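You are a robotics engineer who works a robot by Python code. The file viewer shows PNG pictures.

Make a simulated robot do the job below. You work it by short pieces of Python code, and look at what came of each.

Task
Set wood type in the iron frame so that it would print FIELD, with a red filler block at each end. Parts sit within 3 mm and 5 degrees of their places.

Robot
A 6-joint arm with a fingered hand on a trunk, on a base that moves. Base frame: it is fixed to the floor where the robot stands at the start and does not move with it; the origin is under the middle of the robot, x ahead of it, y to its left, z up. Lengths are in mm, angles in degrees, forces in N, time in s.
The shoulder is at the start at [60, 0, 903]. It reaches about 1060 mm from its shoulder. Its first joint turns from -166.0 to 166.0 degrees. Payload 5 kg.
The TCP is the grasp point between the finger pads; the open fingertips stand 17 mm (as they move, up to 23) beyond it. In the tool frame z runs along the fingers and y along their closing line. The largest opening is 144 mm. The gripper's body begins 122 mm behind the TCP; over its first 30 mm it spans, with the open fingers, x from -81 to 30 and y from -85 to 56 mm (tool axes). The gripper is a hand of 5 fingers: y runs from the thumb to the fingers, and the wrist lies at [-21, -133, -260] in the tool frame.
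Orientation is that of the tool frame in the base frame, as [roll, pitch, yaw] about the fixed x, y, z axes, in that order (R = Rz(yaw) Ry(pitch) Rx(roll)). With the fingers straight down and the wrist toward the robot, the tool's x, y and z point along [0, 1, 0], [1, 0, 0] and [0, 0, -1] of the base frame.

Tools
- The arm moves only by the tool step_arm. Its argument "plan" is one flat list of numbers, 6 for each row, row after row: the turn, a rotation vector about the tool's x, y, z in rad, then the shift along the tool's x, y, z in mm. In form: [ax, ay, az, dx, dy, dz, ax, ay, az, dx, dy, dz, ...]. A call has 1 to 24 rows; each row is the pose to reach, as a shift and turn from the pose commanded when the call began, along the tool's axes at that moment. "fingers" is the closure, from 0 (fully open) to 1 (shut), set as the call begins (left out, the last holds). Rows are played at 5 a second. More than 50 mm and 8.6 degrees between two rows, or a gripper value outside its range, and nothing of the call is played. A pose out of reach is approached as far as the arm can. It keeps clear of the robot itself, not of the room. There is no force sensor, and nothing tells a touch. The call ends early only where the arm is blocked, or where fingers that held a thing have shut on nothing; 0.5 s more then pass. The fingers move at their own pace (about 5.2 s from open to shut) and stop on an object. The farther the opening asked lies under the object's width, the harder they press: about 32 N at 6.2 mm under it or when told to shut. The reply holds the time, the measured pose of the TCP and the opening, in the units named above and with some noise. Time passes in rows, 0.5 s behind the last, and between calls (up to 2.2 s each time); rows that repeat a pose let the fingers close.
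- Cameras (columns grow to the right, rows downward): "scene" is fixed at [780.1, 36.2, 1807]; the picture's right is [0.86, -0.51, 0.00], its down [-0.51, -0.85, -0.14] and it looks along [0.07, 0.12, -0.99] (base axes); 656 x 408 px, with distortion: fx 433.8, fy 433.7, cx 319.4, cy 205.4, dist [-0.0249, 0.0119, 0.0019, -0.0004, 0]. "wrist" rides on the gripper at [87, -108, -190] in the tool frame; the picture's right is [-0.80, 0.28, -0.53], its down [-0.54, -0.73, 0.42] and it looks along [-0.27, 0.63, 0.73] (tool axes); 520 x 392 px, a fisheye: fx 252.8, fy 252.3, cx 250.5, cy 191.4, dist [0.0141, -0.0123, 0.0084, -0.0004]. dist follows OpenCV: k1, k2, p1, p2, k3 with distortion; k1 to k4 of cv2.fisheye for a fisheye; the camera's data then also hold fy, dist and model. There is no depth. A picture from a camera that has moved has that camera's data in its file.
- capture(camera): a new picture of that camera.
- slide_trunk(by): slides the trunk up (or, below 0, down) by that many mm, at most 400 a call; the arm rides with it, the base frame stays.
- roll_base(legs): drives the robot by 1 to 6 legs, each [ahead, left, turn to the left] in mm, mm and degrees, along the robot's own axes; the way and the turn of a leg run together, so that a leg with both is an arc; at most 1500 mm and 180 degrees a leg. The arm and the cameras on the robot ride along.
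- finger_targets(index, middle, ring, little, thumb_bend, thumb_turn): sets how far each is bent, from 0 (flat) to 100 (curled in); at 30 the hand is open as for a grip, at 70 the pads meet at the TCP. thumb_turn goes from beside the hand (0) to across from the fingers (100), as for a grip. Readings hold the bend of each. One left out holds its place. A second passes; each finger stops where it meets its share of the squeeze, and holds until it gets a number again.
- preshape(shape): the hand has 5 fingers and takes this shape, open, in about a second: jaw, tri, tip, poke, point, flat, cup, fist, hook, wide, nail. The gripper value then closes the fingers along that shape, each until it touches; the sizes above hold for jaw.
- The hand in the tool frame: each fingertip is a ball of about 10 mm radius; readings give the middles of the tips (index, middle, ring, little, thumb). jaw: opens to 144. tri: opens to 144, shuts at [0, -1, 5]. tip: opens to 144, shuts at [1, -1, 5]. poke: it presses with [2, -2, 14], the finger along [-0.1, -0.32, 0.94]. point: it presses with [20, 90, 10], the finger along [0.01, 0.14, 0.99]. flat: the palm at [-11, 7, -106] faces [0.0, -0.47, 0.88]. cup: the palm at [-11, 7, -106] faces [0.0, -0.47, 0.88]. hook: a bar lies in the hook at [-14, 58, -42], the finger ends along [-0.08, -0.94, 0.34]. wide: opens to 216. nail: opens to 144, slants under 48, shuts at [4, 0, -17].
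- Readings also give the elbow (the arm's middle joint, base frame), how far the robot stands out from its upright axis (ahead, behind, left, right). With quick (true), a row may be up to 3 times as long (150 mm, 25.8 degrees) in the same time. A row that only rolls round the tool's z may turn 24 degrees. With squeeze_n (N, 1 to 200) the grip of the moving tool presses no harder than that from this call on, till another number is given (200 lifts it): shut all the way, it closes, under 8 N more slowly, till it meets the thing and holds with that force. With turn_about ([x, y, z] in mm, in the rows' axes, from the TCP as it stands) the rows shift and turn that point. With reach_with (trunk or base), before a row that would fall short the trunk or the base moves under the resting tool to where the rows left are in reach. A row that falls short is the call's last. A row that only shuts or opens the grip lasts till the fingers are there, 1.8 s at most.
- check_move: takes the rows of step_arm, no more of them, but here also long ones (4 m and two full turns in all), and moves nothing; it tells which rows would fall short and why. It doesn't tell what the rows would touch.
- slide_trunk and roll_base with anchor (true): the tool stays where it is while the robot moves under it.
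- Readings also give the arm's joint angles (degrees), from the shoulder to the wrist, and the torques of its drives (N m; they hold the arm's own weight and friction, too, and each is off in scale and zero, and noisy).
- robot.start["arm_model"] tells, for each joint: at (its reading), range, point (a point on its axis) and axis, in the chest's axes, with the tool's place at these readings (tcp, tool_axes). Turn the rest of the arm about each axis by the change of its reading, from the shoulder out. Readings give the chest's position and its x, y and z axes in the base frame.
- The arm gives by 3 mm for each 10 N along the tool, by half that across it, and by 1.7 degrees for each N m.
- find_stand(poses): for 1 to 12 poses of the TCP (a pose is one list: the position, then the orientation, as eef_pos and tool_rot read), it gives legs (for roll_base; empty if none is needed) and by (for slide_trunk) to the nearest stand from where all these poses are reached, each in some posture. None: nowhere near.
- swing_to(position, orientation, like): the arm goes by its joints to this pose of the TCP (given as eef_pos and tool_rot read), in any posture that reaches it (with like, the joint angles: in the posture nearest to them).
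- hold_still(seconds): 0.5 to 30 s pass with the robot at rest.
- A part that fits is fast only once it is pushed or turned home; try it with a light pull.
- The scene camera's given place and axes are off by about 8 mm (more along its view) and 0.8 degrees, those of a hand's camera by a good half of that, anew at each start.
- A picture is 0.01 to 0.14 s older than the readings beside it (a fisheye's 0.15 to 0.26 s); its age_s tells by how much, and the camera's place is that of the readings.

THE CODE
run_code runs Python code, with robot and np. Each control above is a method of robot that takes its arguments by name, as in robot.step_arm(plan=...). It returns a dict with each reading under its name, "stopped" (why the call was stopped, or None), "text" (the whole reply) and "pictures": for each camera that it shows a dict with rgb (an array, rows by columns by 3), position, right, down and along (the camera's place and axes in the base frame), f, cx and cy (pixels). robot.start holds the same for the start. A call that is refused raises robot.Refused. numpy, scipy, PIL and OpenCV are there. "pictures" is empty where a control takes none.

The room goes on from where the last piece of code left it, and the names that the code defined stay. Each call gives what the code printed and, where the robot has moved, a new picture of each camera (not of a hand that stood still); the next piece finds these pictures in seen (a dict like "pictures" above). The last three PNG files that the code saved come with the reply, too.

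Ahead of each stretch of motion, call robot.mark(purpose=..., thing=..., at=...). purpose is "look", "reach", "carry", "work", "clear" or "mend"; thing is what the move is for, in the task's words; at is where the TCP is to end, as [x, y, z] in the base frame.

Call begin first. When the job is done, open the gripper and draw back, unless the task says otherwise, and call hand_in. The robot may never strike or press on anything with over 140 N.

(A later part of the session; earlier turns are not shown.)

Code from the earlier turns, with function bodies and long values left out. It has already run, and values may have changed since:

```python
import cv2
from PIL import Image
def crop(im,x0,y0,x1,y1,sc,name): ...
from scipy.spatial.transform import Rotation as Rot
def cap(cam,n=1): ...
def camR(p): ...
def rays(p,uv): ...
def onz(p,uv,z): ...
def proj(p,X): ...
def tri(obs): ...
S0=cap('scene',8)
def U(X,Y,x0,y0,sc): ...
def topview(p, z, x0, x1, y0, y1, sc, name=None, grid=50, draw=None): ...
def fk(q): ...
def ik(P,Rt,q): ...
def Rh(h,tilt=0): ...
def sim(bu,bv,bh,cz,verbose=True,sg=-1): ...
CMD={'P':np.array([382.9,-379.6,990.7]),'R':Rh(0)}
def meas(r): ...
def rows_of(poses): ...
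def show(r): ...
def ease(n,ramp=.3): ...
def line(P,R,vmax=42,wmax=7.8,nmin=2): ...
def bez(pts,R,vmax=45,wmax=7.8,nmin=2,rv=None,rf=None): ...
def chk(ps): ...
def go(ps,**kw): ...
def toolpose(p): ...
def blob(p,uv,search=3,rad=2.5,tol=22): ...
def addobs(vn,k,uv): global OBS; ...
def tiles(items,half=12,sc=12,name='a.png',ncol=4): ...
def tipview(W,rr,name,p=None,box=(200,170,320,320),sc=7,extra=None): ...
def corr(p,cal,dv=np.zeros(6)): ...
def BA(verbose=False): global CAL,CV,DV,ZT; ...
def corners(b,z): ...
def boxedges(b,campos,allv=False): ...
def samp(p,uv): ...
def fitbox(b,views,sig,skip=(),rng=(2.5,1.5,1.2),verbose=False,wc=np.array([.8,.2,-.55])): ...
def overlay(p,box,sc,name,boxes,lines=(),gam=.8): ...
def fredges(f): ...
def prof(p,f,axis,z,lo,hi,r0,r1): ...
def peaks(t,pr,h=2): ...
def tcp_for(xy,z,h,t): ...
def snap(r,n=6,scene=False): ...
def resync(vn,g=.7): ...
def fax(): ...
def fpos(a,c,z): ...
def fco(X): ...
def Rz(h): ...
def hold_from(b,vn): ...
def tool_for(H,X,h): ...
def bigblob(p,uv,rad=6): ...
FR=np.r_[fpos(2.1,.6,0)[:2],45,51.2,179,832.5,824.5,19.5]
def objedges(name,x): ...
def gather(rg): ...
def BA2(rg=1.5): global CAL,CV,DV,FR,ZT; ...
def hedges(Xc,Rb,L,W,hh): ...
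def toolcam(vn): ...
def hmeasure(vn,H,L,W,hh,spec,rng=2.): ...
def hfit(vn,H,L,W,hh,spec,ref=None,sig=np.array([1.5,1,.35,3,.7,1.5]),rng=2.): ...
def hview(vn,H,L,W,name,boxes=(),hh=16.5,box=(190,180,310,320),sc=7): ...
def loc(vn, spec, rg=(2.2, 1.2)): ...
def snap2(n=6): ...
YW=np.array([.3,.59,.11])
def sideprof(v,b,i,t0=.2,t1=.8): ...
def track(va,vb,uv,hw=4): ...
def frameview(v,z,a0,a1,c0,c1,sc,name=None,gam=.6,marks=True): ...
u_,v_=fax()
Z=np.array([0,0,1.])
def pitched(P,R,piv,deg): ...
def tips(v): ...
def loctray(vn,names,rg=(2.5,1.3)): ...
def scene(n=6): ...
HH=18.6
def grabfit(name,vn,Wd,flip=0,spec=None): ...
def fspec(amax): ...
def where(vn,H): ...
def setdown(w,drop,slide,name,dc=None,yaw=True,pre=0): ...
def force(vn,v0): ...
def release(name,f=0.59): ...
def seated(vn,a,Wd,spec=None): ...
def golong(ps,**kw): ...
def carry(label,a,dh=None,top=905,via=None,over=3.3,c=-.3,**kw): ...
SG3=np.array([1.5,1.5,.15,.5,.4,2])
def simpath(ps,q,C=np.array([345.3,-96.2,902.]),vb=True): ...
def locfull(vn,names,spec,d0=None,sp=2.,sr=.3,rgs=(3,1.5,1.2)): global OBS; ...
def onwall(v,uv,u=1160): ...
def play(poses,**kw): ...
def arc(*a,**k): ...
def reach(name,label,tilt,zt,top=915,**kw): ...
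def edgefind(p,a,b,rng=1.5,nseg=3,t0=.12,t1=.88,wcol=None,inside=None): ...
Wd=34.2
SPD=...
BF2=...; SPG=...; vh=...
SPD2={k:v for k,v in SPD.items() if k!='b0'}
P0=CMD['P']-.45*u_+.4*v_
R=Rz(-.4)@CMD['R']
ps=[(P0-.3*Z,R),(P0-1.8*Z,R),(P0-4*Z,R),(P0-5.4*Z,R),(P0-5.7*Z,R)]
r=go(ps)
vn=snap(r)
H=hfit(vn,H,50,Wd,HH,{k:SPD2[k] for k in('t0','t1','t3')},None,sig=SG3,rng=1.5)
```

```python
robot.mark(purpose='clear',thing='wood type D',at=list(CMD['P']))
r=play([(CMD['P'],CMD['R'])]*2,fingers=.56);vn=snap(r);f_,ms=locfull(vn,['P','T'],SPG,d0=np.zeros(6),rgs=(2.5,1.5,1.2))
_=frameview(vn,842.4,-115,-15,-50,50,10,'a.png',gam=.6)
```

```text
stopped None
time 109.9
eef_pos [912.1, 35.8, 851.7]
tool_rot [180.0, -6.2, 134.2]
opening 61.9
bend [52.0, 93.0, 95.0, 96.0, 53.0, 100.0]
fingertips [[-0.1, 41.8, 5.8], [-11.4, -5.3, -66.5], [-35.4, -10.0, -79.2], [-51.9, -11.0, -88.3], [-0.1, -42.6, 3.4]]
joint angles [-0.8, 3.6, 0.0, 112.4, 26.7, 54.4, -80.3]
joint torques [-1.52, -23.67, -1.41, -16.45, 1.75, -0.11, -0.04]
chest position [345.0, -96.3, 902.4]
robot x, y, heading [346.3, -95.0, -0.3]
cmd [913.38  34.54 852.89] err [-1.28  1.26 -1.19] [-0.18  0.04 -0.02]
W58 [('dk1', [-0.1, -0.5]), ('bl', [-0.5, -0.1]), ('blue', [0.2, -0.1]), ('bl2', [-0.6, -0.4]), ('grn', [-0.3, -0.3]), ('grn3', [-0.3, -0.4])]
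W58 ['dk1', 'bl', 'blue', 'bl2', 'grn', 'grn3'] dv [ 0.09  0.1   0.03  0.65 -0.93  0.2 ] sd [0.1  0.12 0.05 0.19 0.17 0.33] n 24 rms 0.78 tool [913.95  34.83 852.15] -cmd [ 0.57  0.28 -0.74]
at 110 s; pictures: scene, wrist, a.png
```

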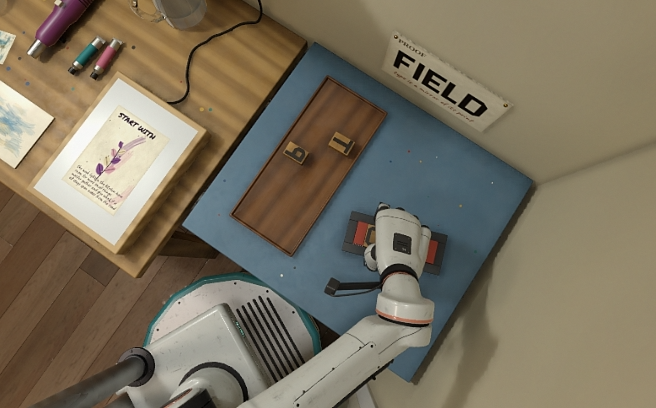

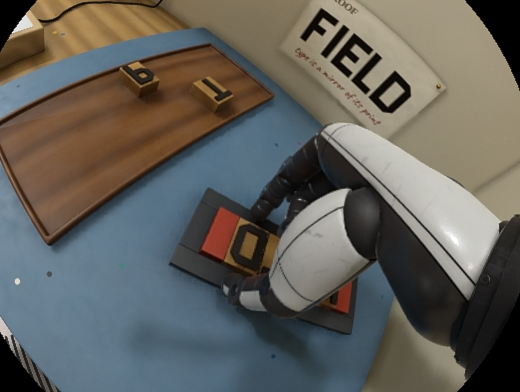

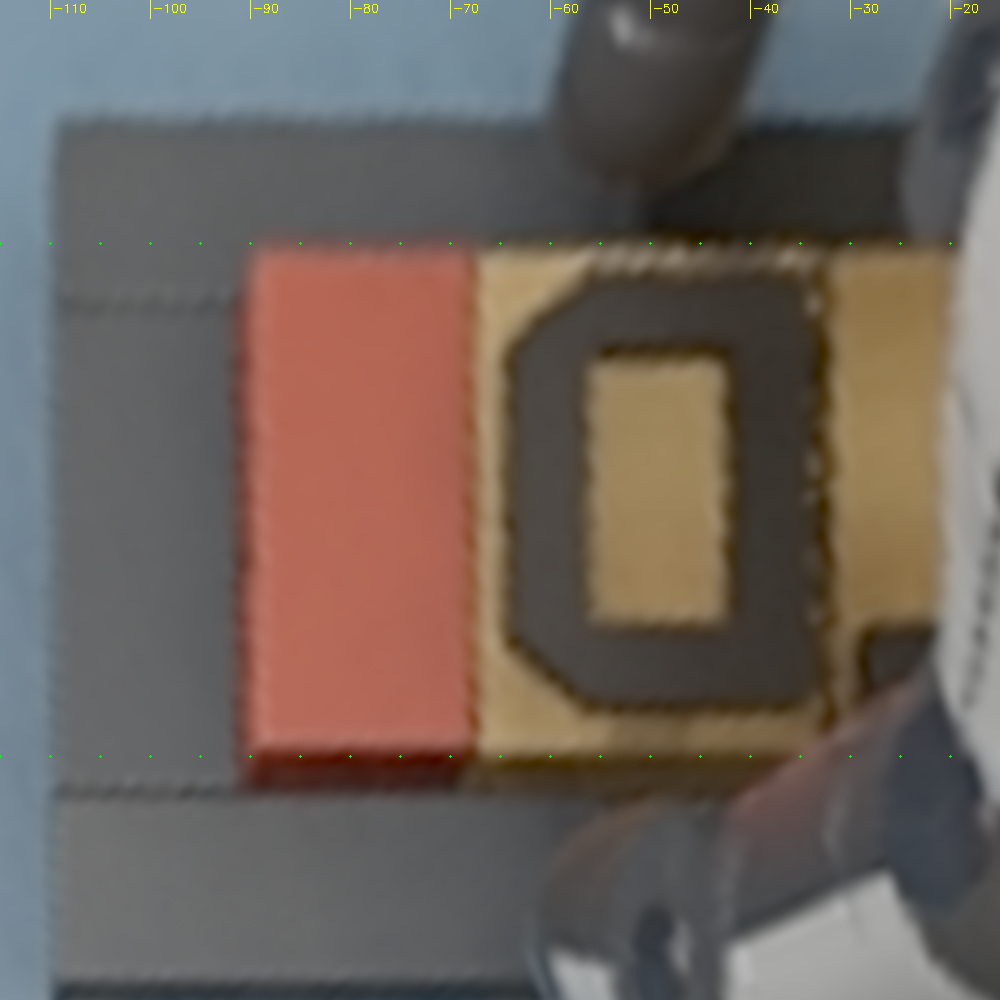

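```python
P=np.array([870,-110,965.]);R=Rh(20,0)
ps=bez([CMD['P']+[0,0,70],CMD['P']+[0,0,105],P],R,vmax=30)
R0=CMD['R'];rv=Rot.from_matrix(R@R0.T).as_rotvec();n=len(ps)
fr=np.r_[0,0,0,ease(n-3)];ps=[(p[0],Rot.from_rotvec(rv*f).as_matrix()@R0) for p,f in zip(ps,fr)]
print(chk(ps));simpath(ps,r['joint angles'])
robot.mark(purpose='clear',thing='wood type in the iron frame',at=list(P))
r=go(ps,fingers=0.0)
vn=snap(r);Sc=scene(8)
f_,ms=locfull(vn,['P','T'],{'ot3':(.02,.98,8),'ot1':(.02,.98,8),'ot0':(.1,.9,3),'ot2':(.1,.9,3)},d0=np.zeros(6),sp=5,sr=1,rgs=(4,3,1.5,1.2))
a=frameview(Sc,842.4,-120,120,-55,55,5,gam=.8);b=frameview(vn,842.4,-120,120,-55,55,5,gam=.7)
Image.fromarray(np.vstack([a,b])).save('a.png');Image.fromarray(frameview(Sc,842.4,-120,120,-55,55,4,gam=.8,marks=False)[:,::-1]).save('b.png')
d=np.abs(Sc['f32']-S0['f32']).max(2);Image.fromarray(cv2.resize(np.clip(d*4,0,255).astype(np.uint8),None,fx=1.5,fy=1.5)).save('c.png')
```

```text
every row is in reach
[[   0    3  112   26   55  -80    0  732 -446  717 -328 1054  857]
 [   0    3  111   25   57  -79    0  732 -446  717 -328 1068  870]
 [   0    2  109   22   60  -78    0  731 -447  716 -329 1089  892]
 [   0    0  107   19   63  -76    0  725 -450  712 -332 1117  920]
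 [   2   -3  107   17   65  -74    0  707 -456  700 -339 1137  940]
 [   4   -6  108   15   65  -71    0  684 -462  685 -345 1147  952]
 [   7   -9  110   13   64  -68    0  660 -469  670 -354 1152  958]
 [  10  -11  112   12   63  -66    0  638 -475  656 -363 1155  962]
 [  11  -14  113   10   61  -63    0  620 -477  647 -367 1155  964]
 [  12  -15  114    9   60  -60    0  611 -477  643 -370 1154  965]
 [  13  -15  115    9   60  -60    0  607 -477  641 -371 1154  965]]
stopped None
time 112.5
eef_pos [870.4, -108.9, 963.6]
tool_rot [179.9, -0.1, 109.8]
opening 144.1
bend [30.0, 93.0, 95.0, 96.0, 30.0, 97.0]
fingertips [[0.1, 80.3, 4.1], [-11.4, -5.3, -66.5], [-35.8, -9.5, -78.1], [-51.9, -11.0, -88.3], [1.1, -82.8, 2.7]]
joint angles [12.3, -15.4, 0.0, 115.1, 9.2, 58.9, -59.1]
joint torques [-1.7, -15.72, -1.46, -18.06, 1.3, -1.38, -0.06]
chest position [344.7, -96.5, 902.4]
robot x, y, heading [346.3, -95.0, -0.3]
cmd [ 870. -110.  965.] err [ 0.4  1.1 -1.4] [ 0.13 -0.06 -0.2 ]
W59 [('white', [0.9, 1.0]), ('dk1', [0.9, 1.0]), ('bl', [0.3, 1.1]), ('yel', [0.4, 1.4]), ('wh2', [0.1, 0.8]), ('red2', [0.3, 1.3]), ('yel2', [0.6, 1.4]), ('bl2', [0.6, 1.2]), ('grn2', [0.1, 1.2]), ('grn3', [0.9, 1.1])]
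W59 ['white', 'dk1', 'bl', 'yel', 'wh2', 'red2', 'yel2', 'bl2', 'grn2', 'grn3'] dv [0.16 0.05 0.16 0.36 1.15 1.43] sd [0.11 0.11 0.05 0.39 0.35 0.46] n 32 rms 0.43 tool [ 870.46 -108.36  964.55] -cmd [ 0.46  1.64 -0.45]
at 113 s; pictures: scene, wrist, a.png, b.png, c.png
```

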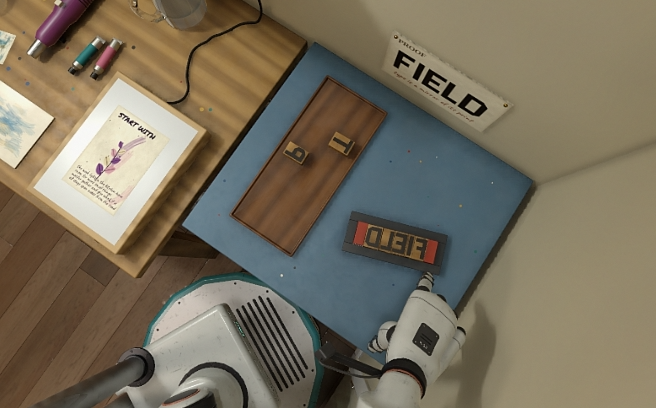

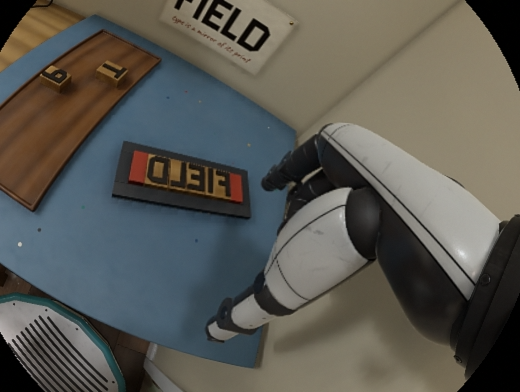

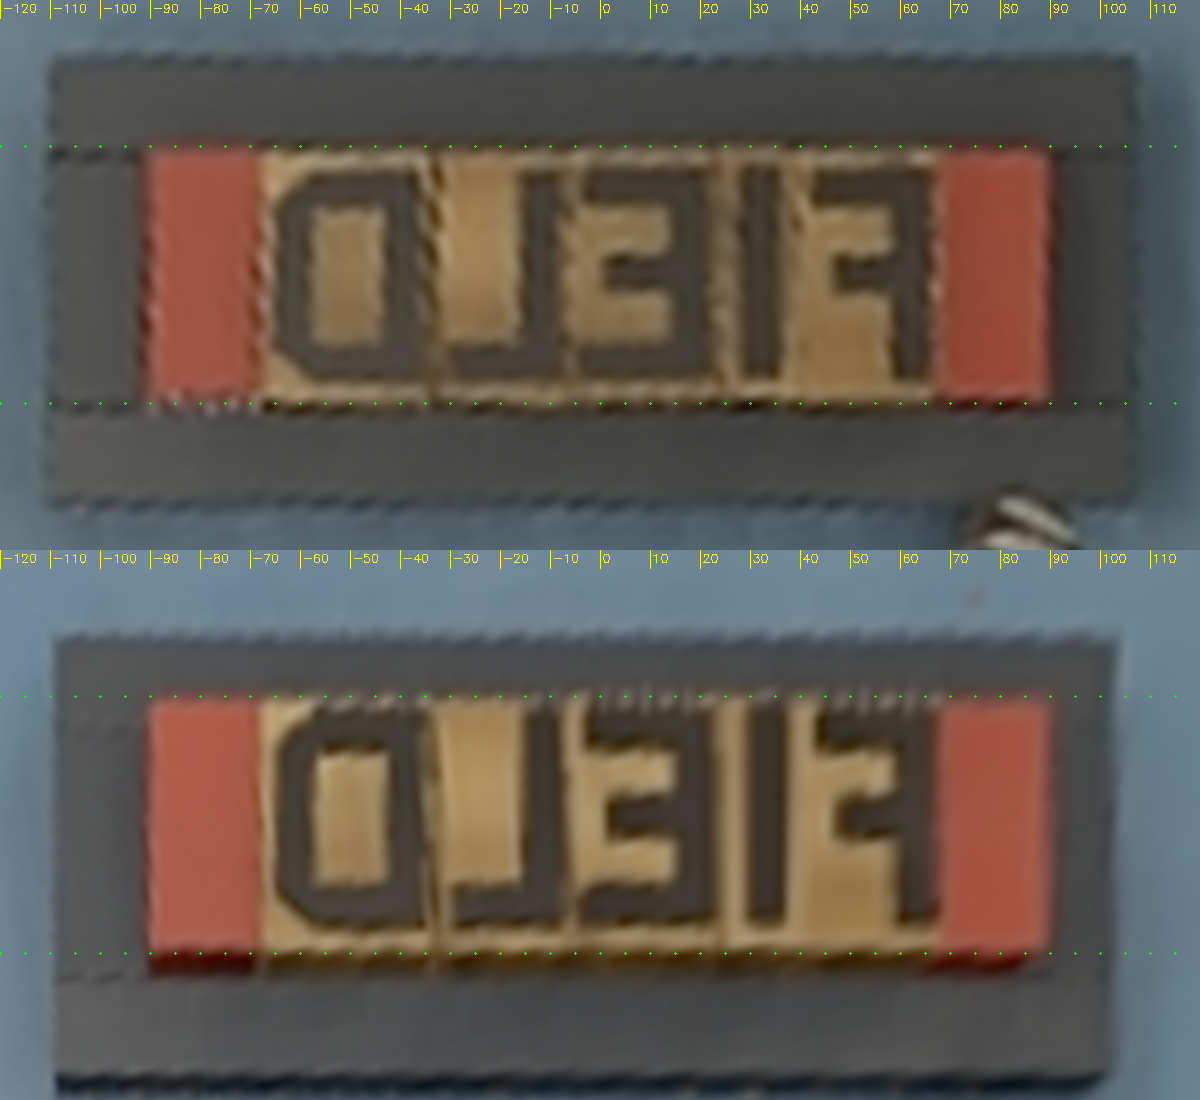

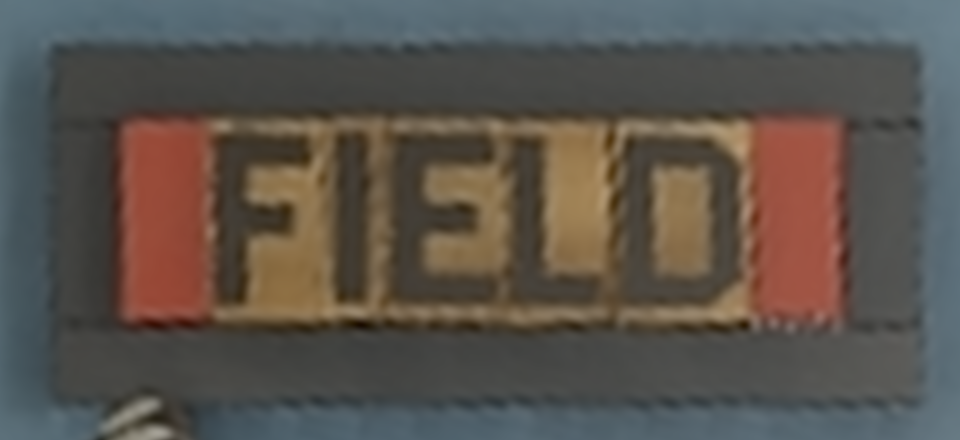

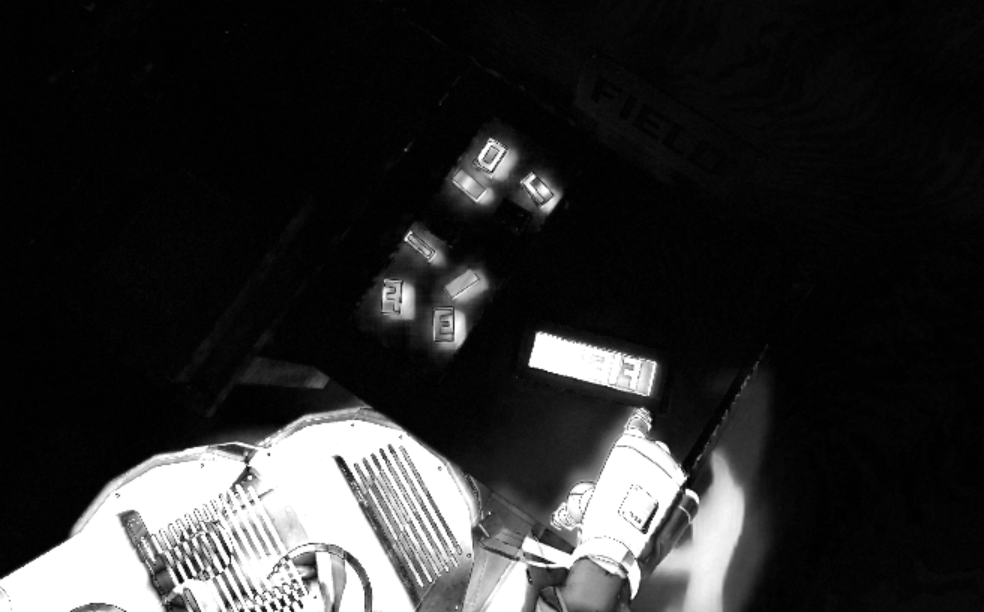

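Request:
hand_in()

```text
Handed in.
```

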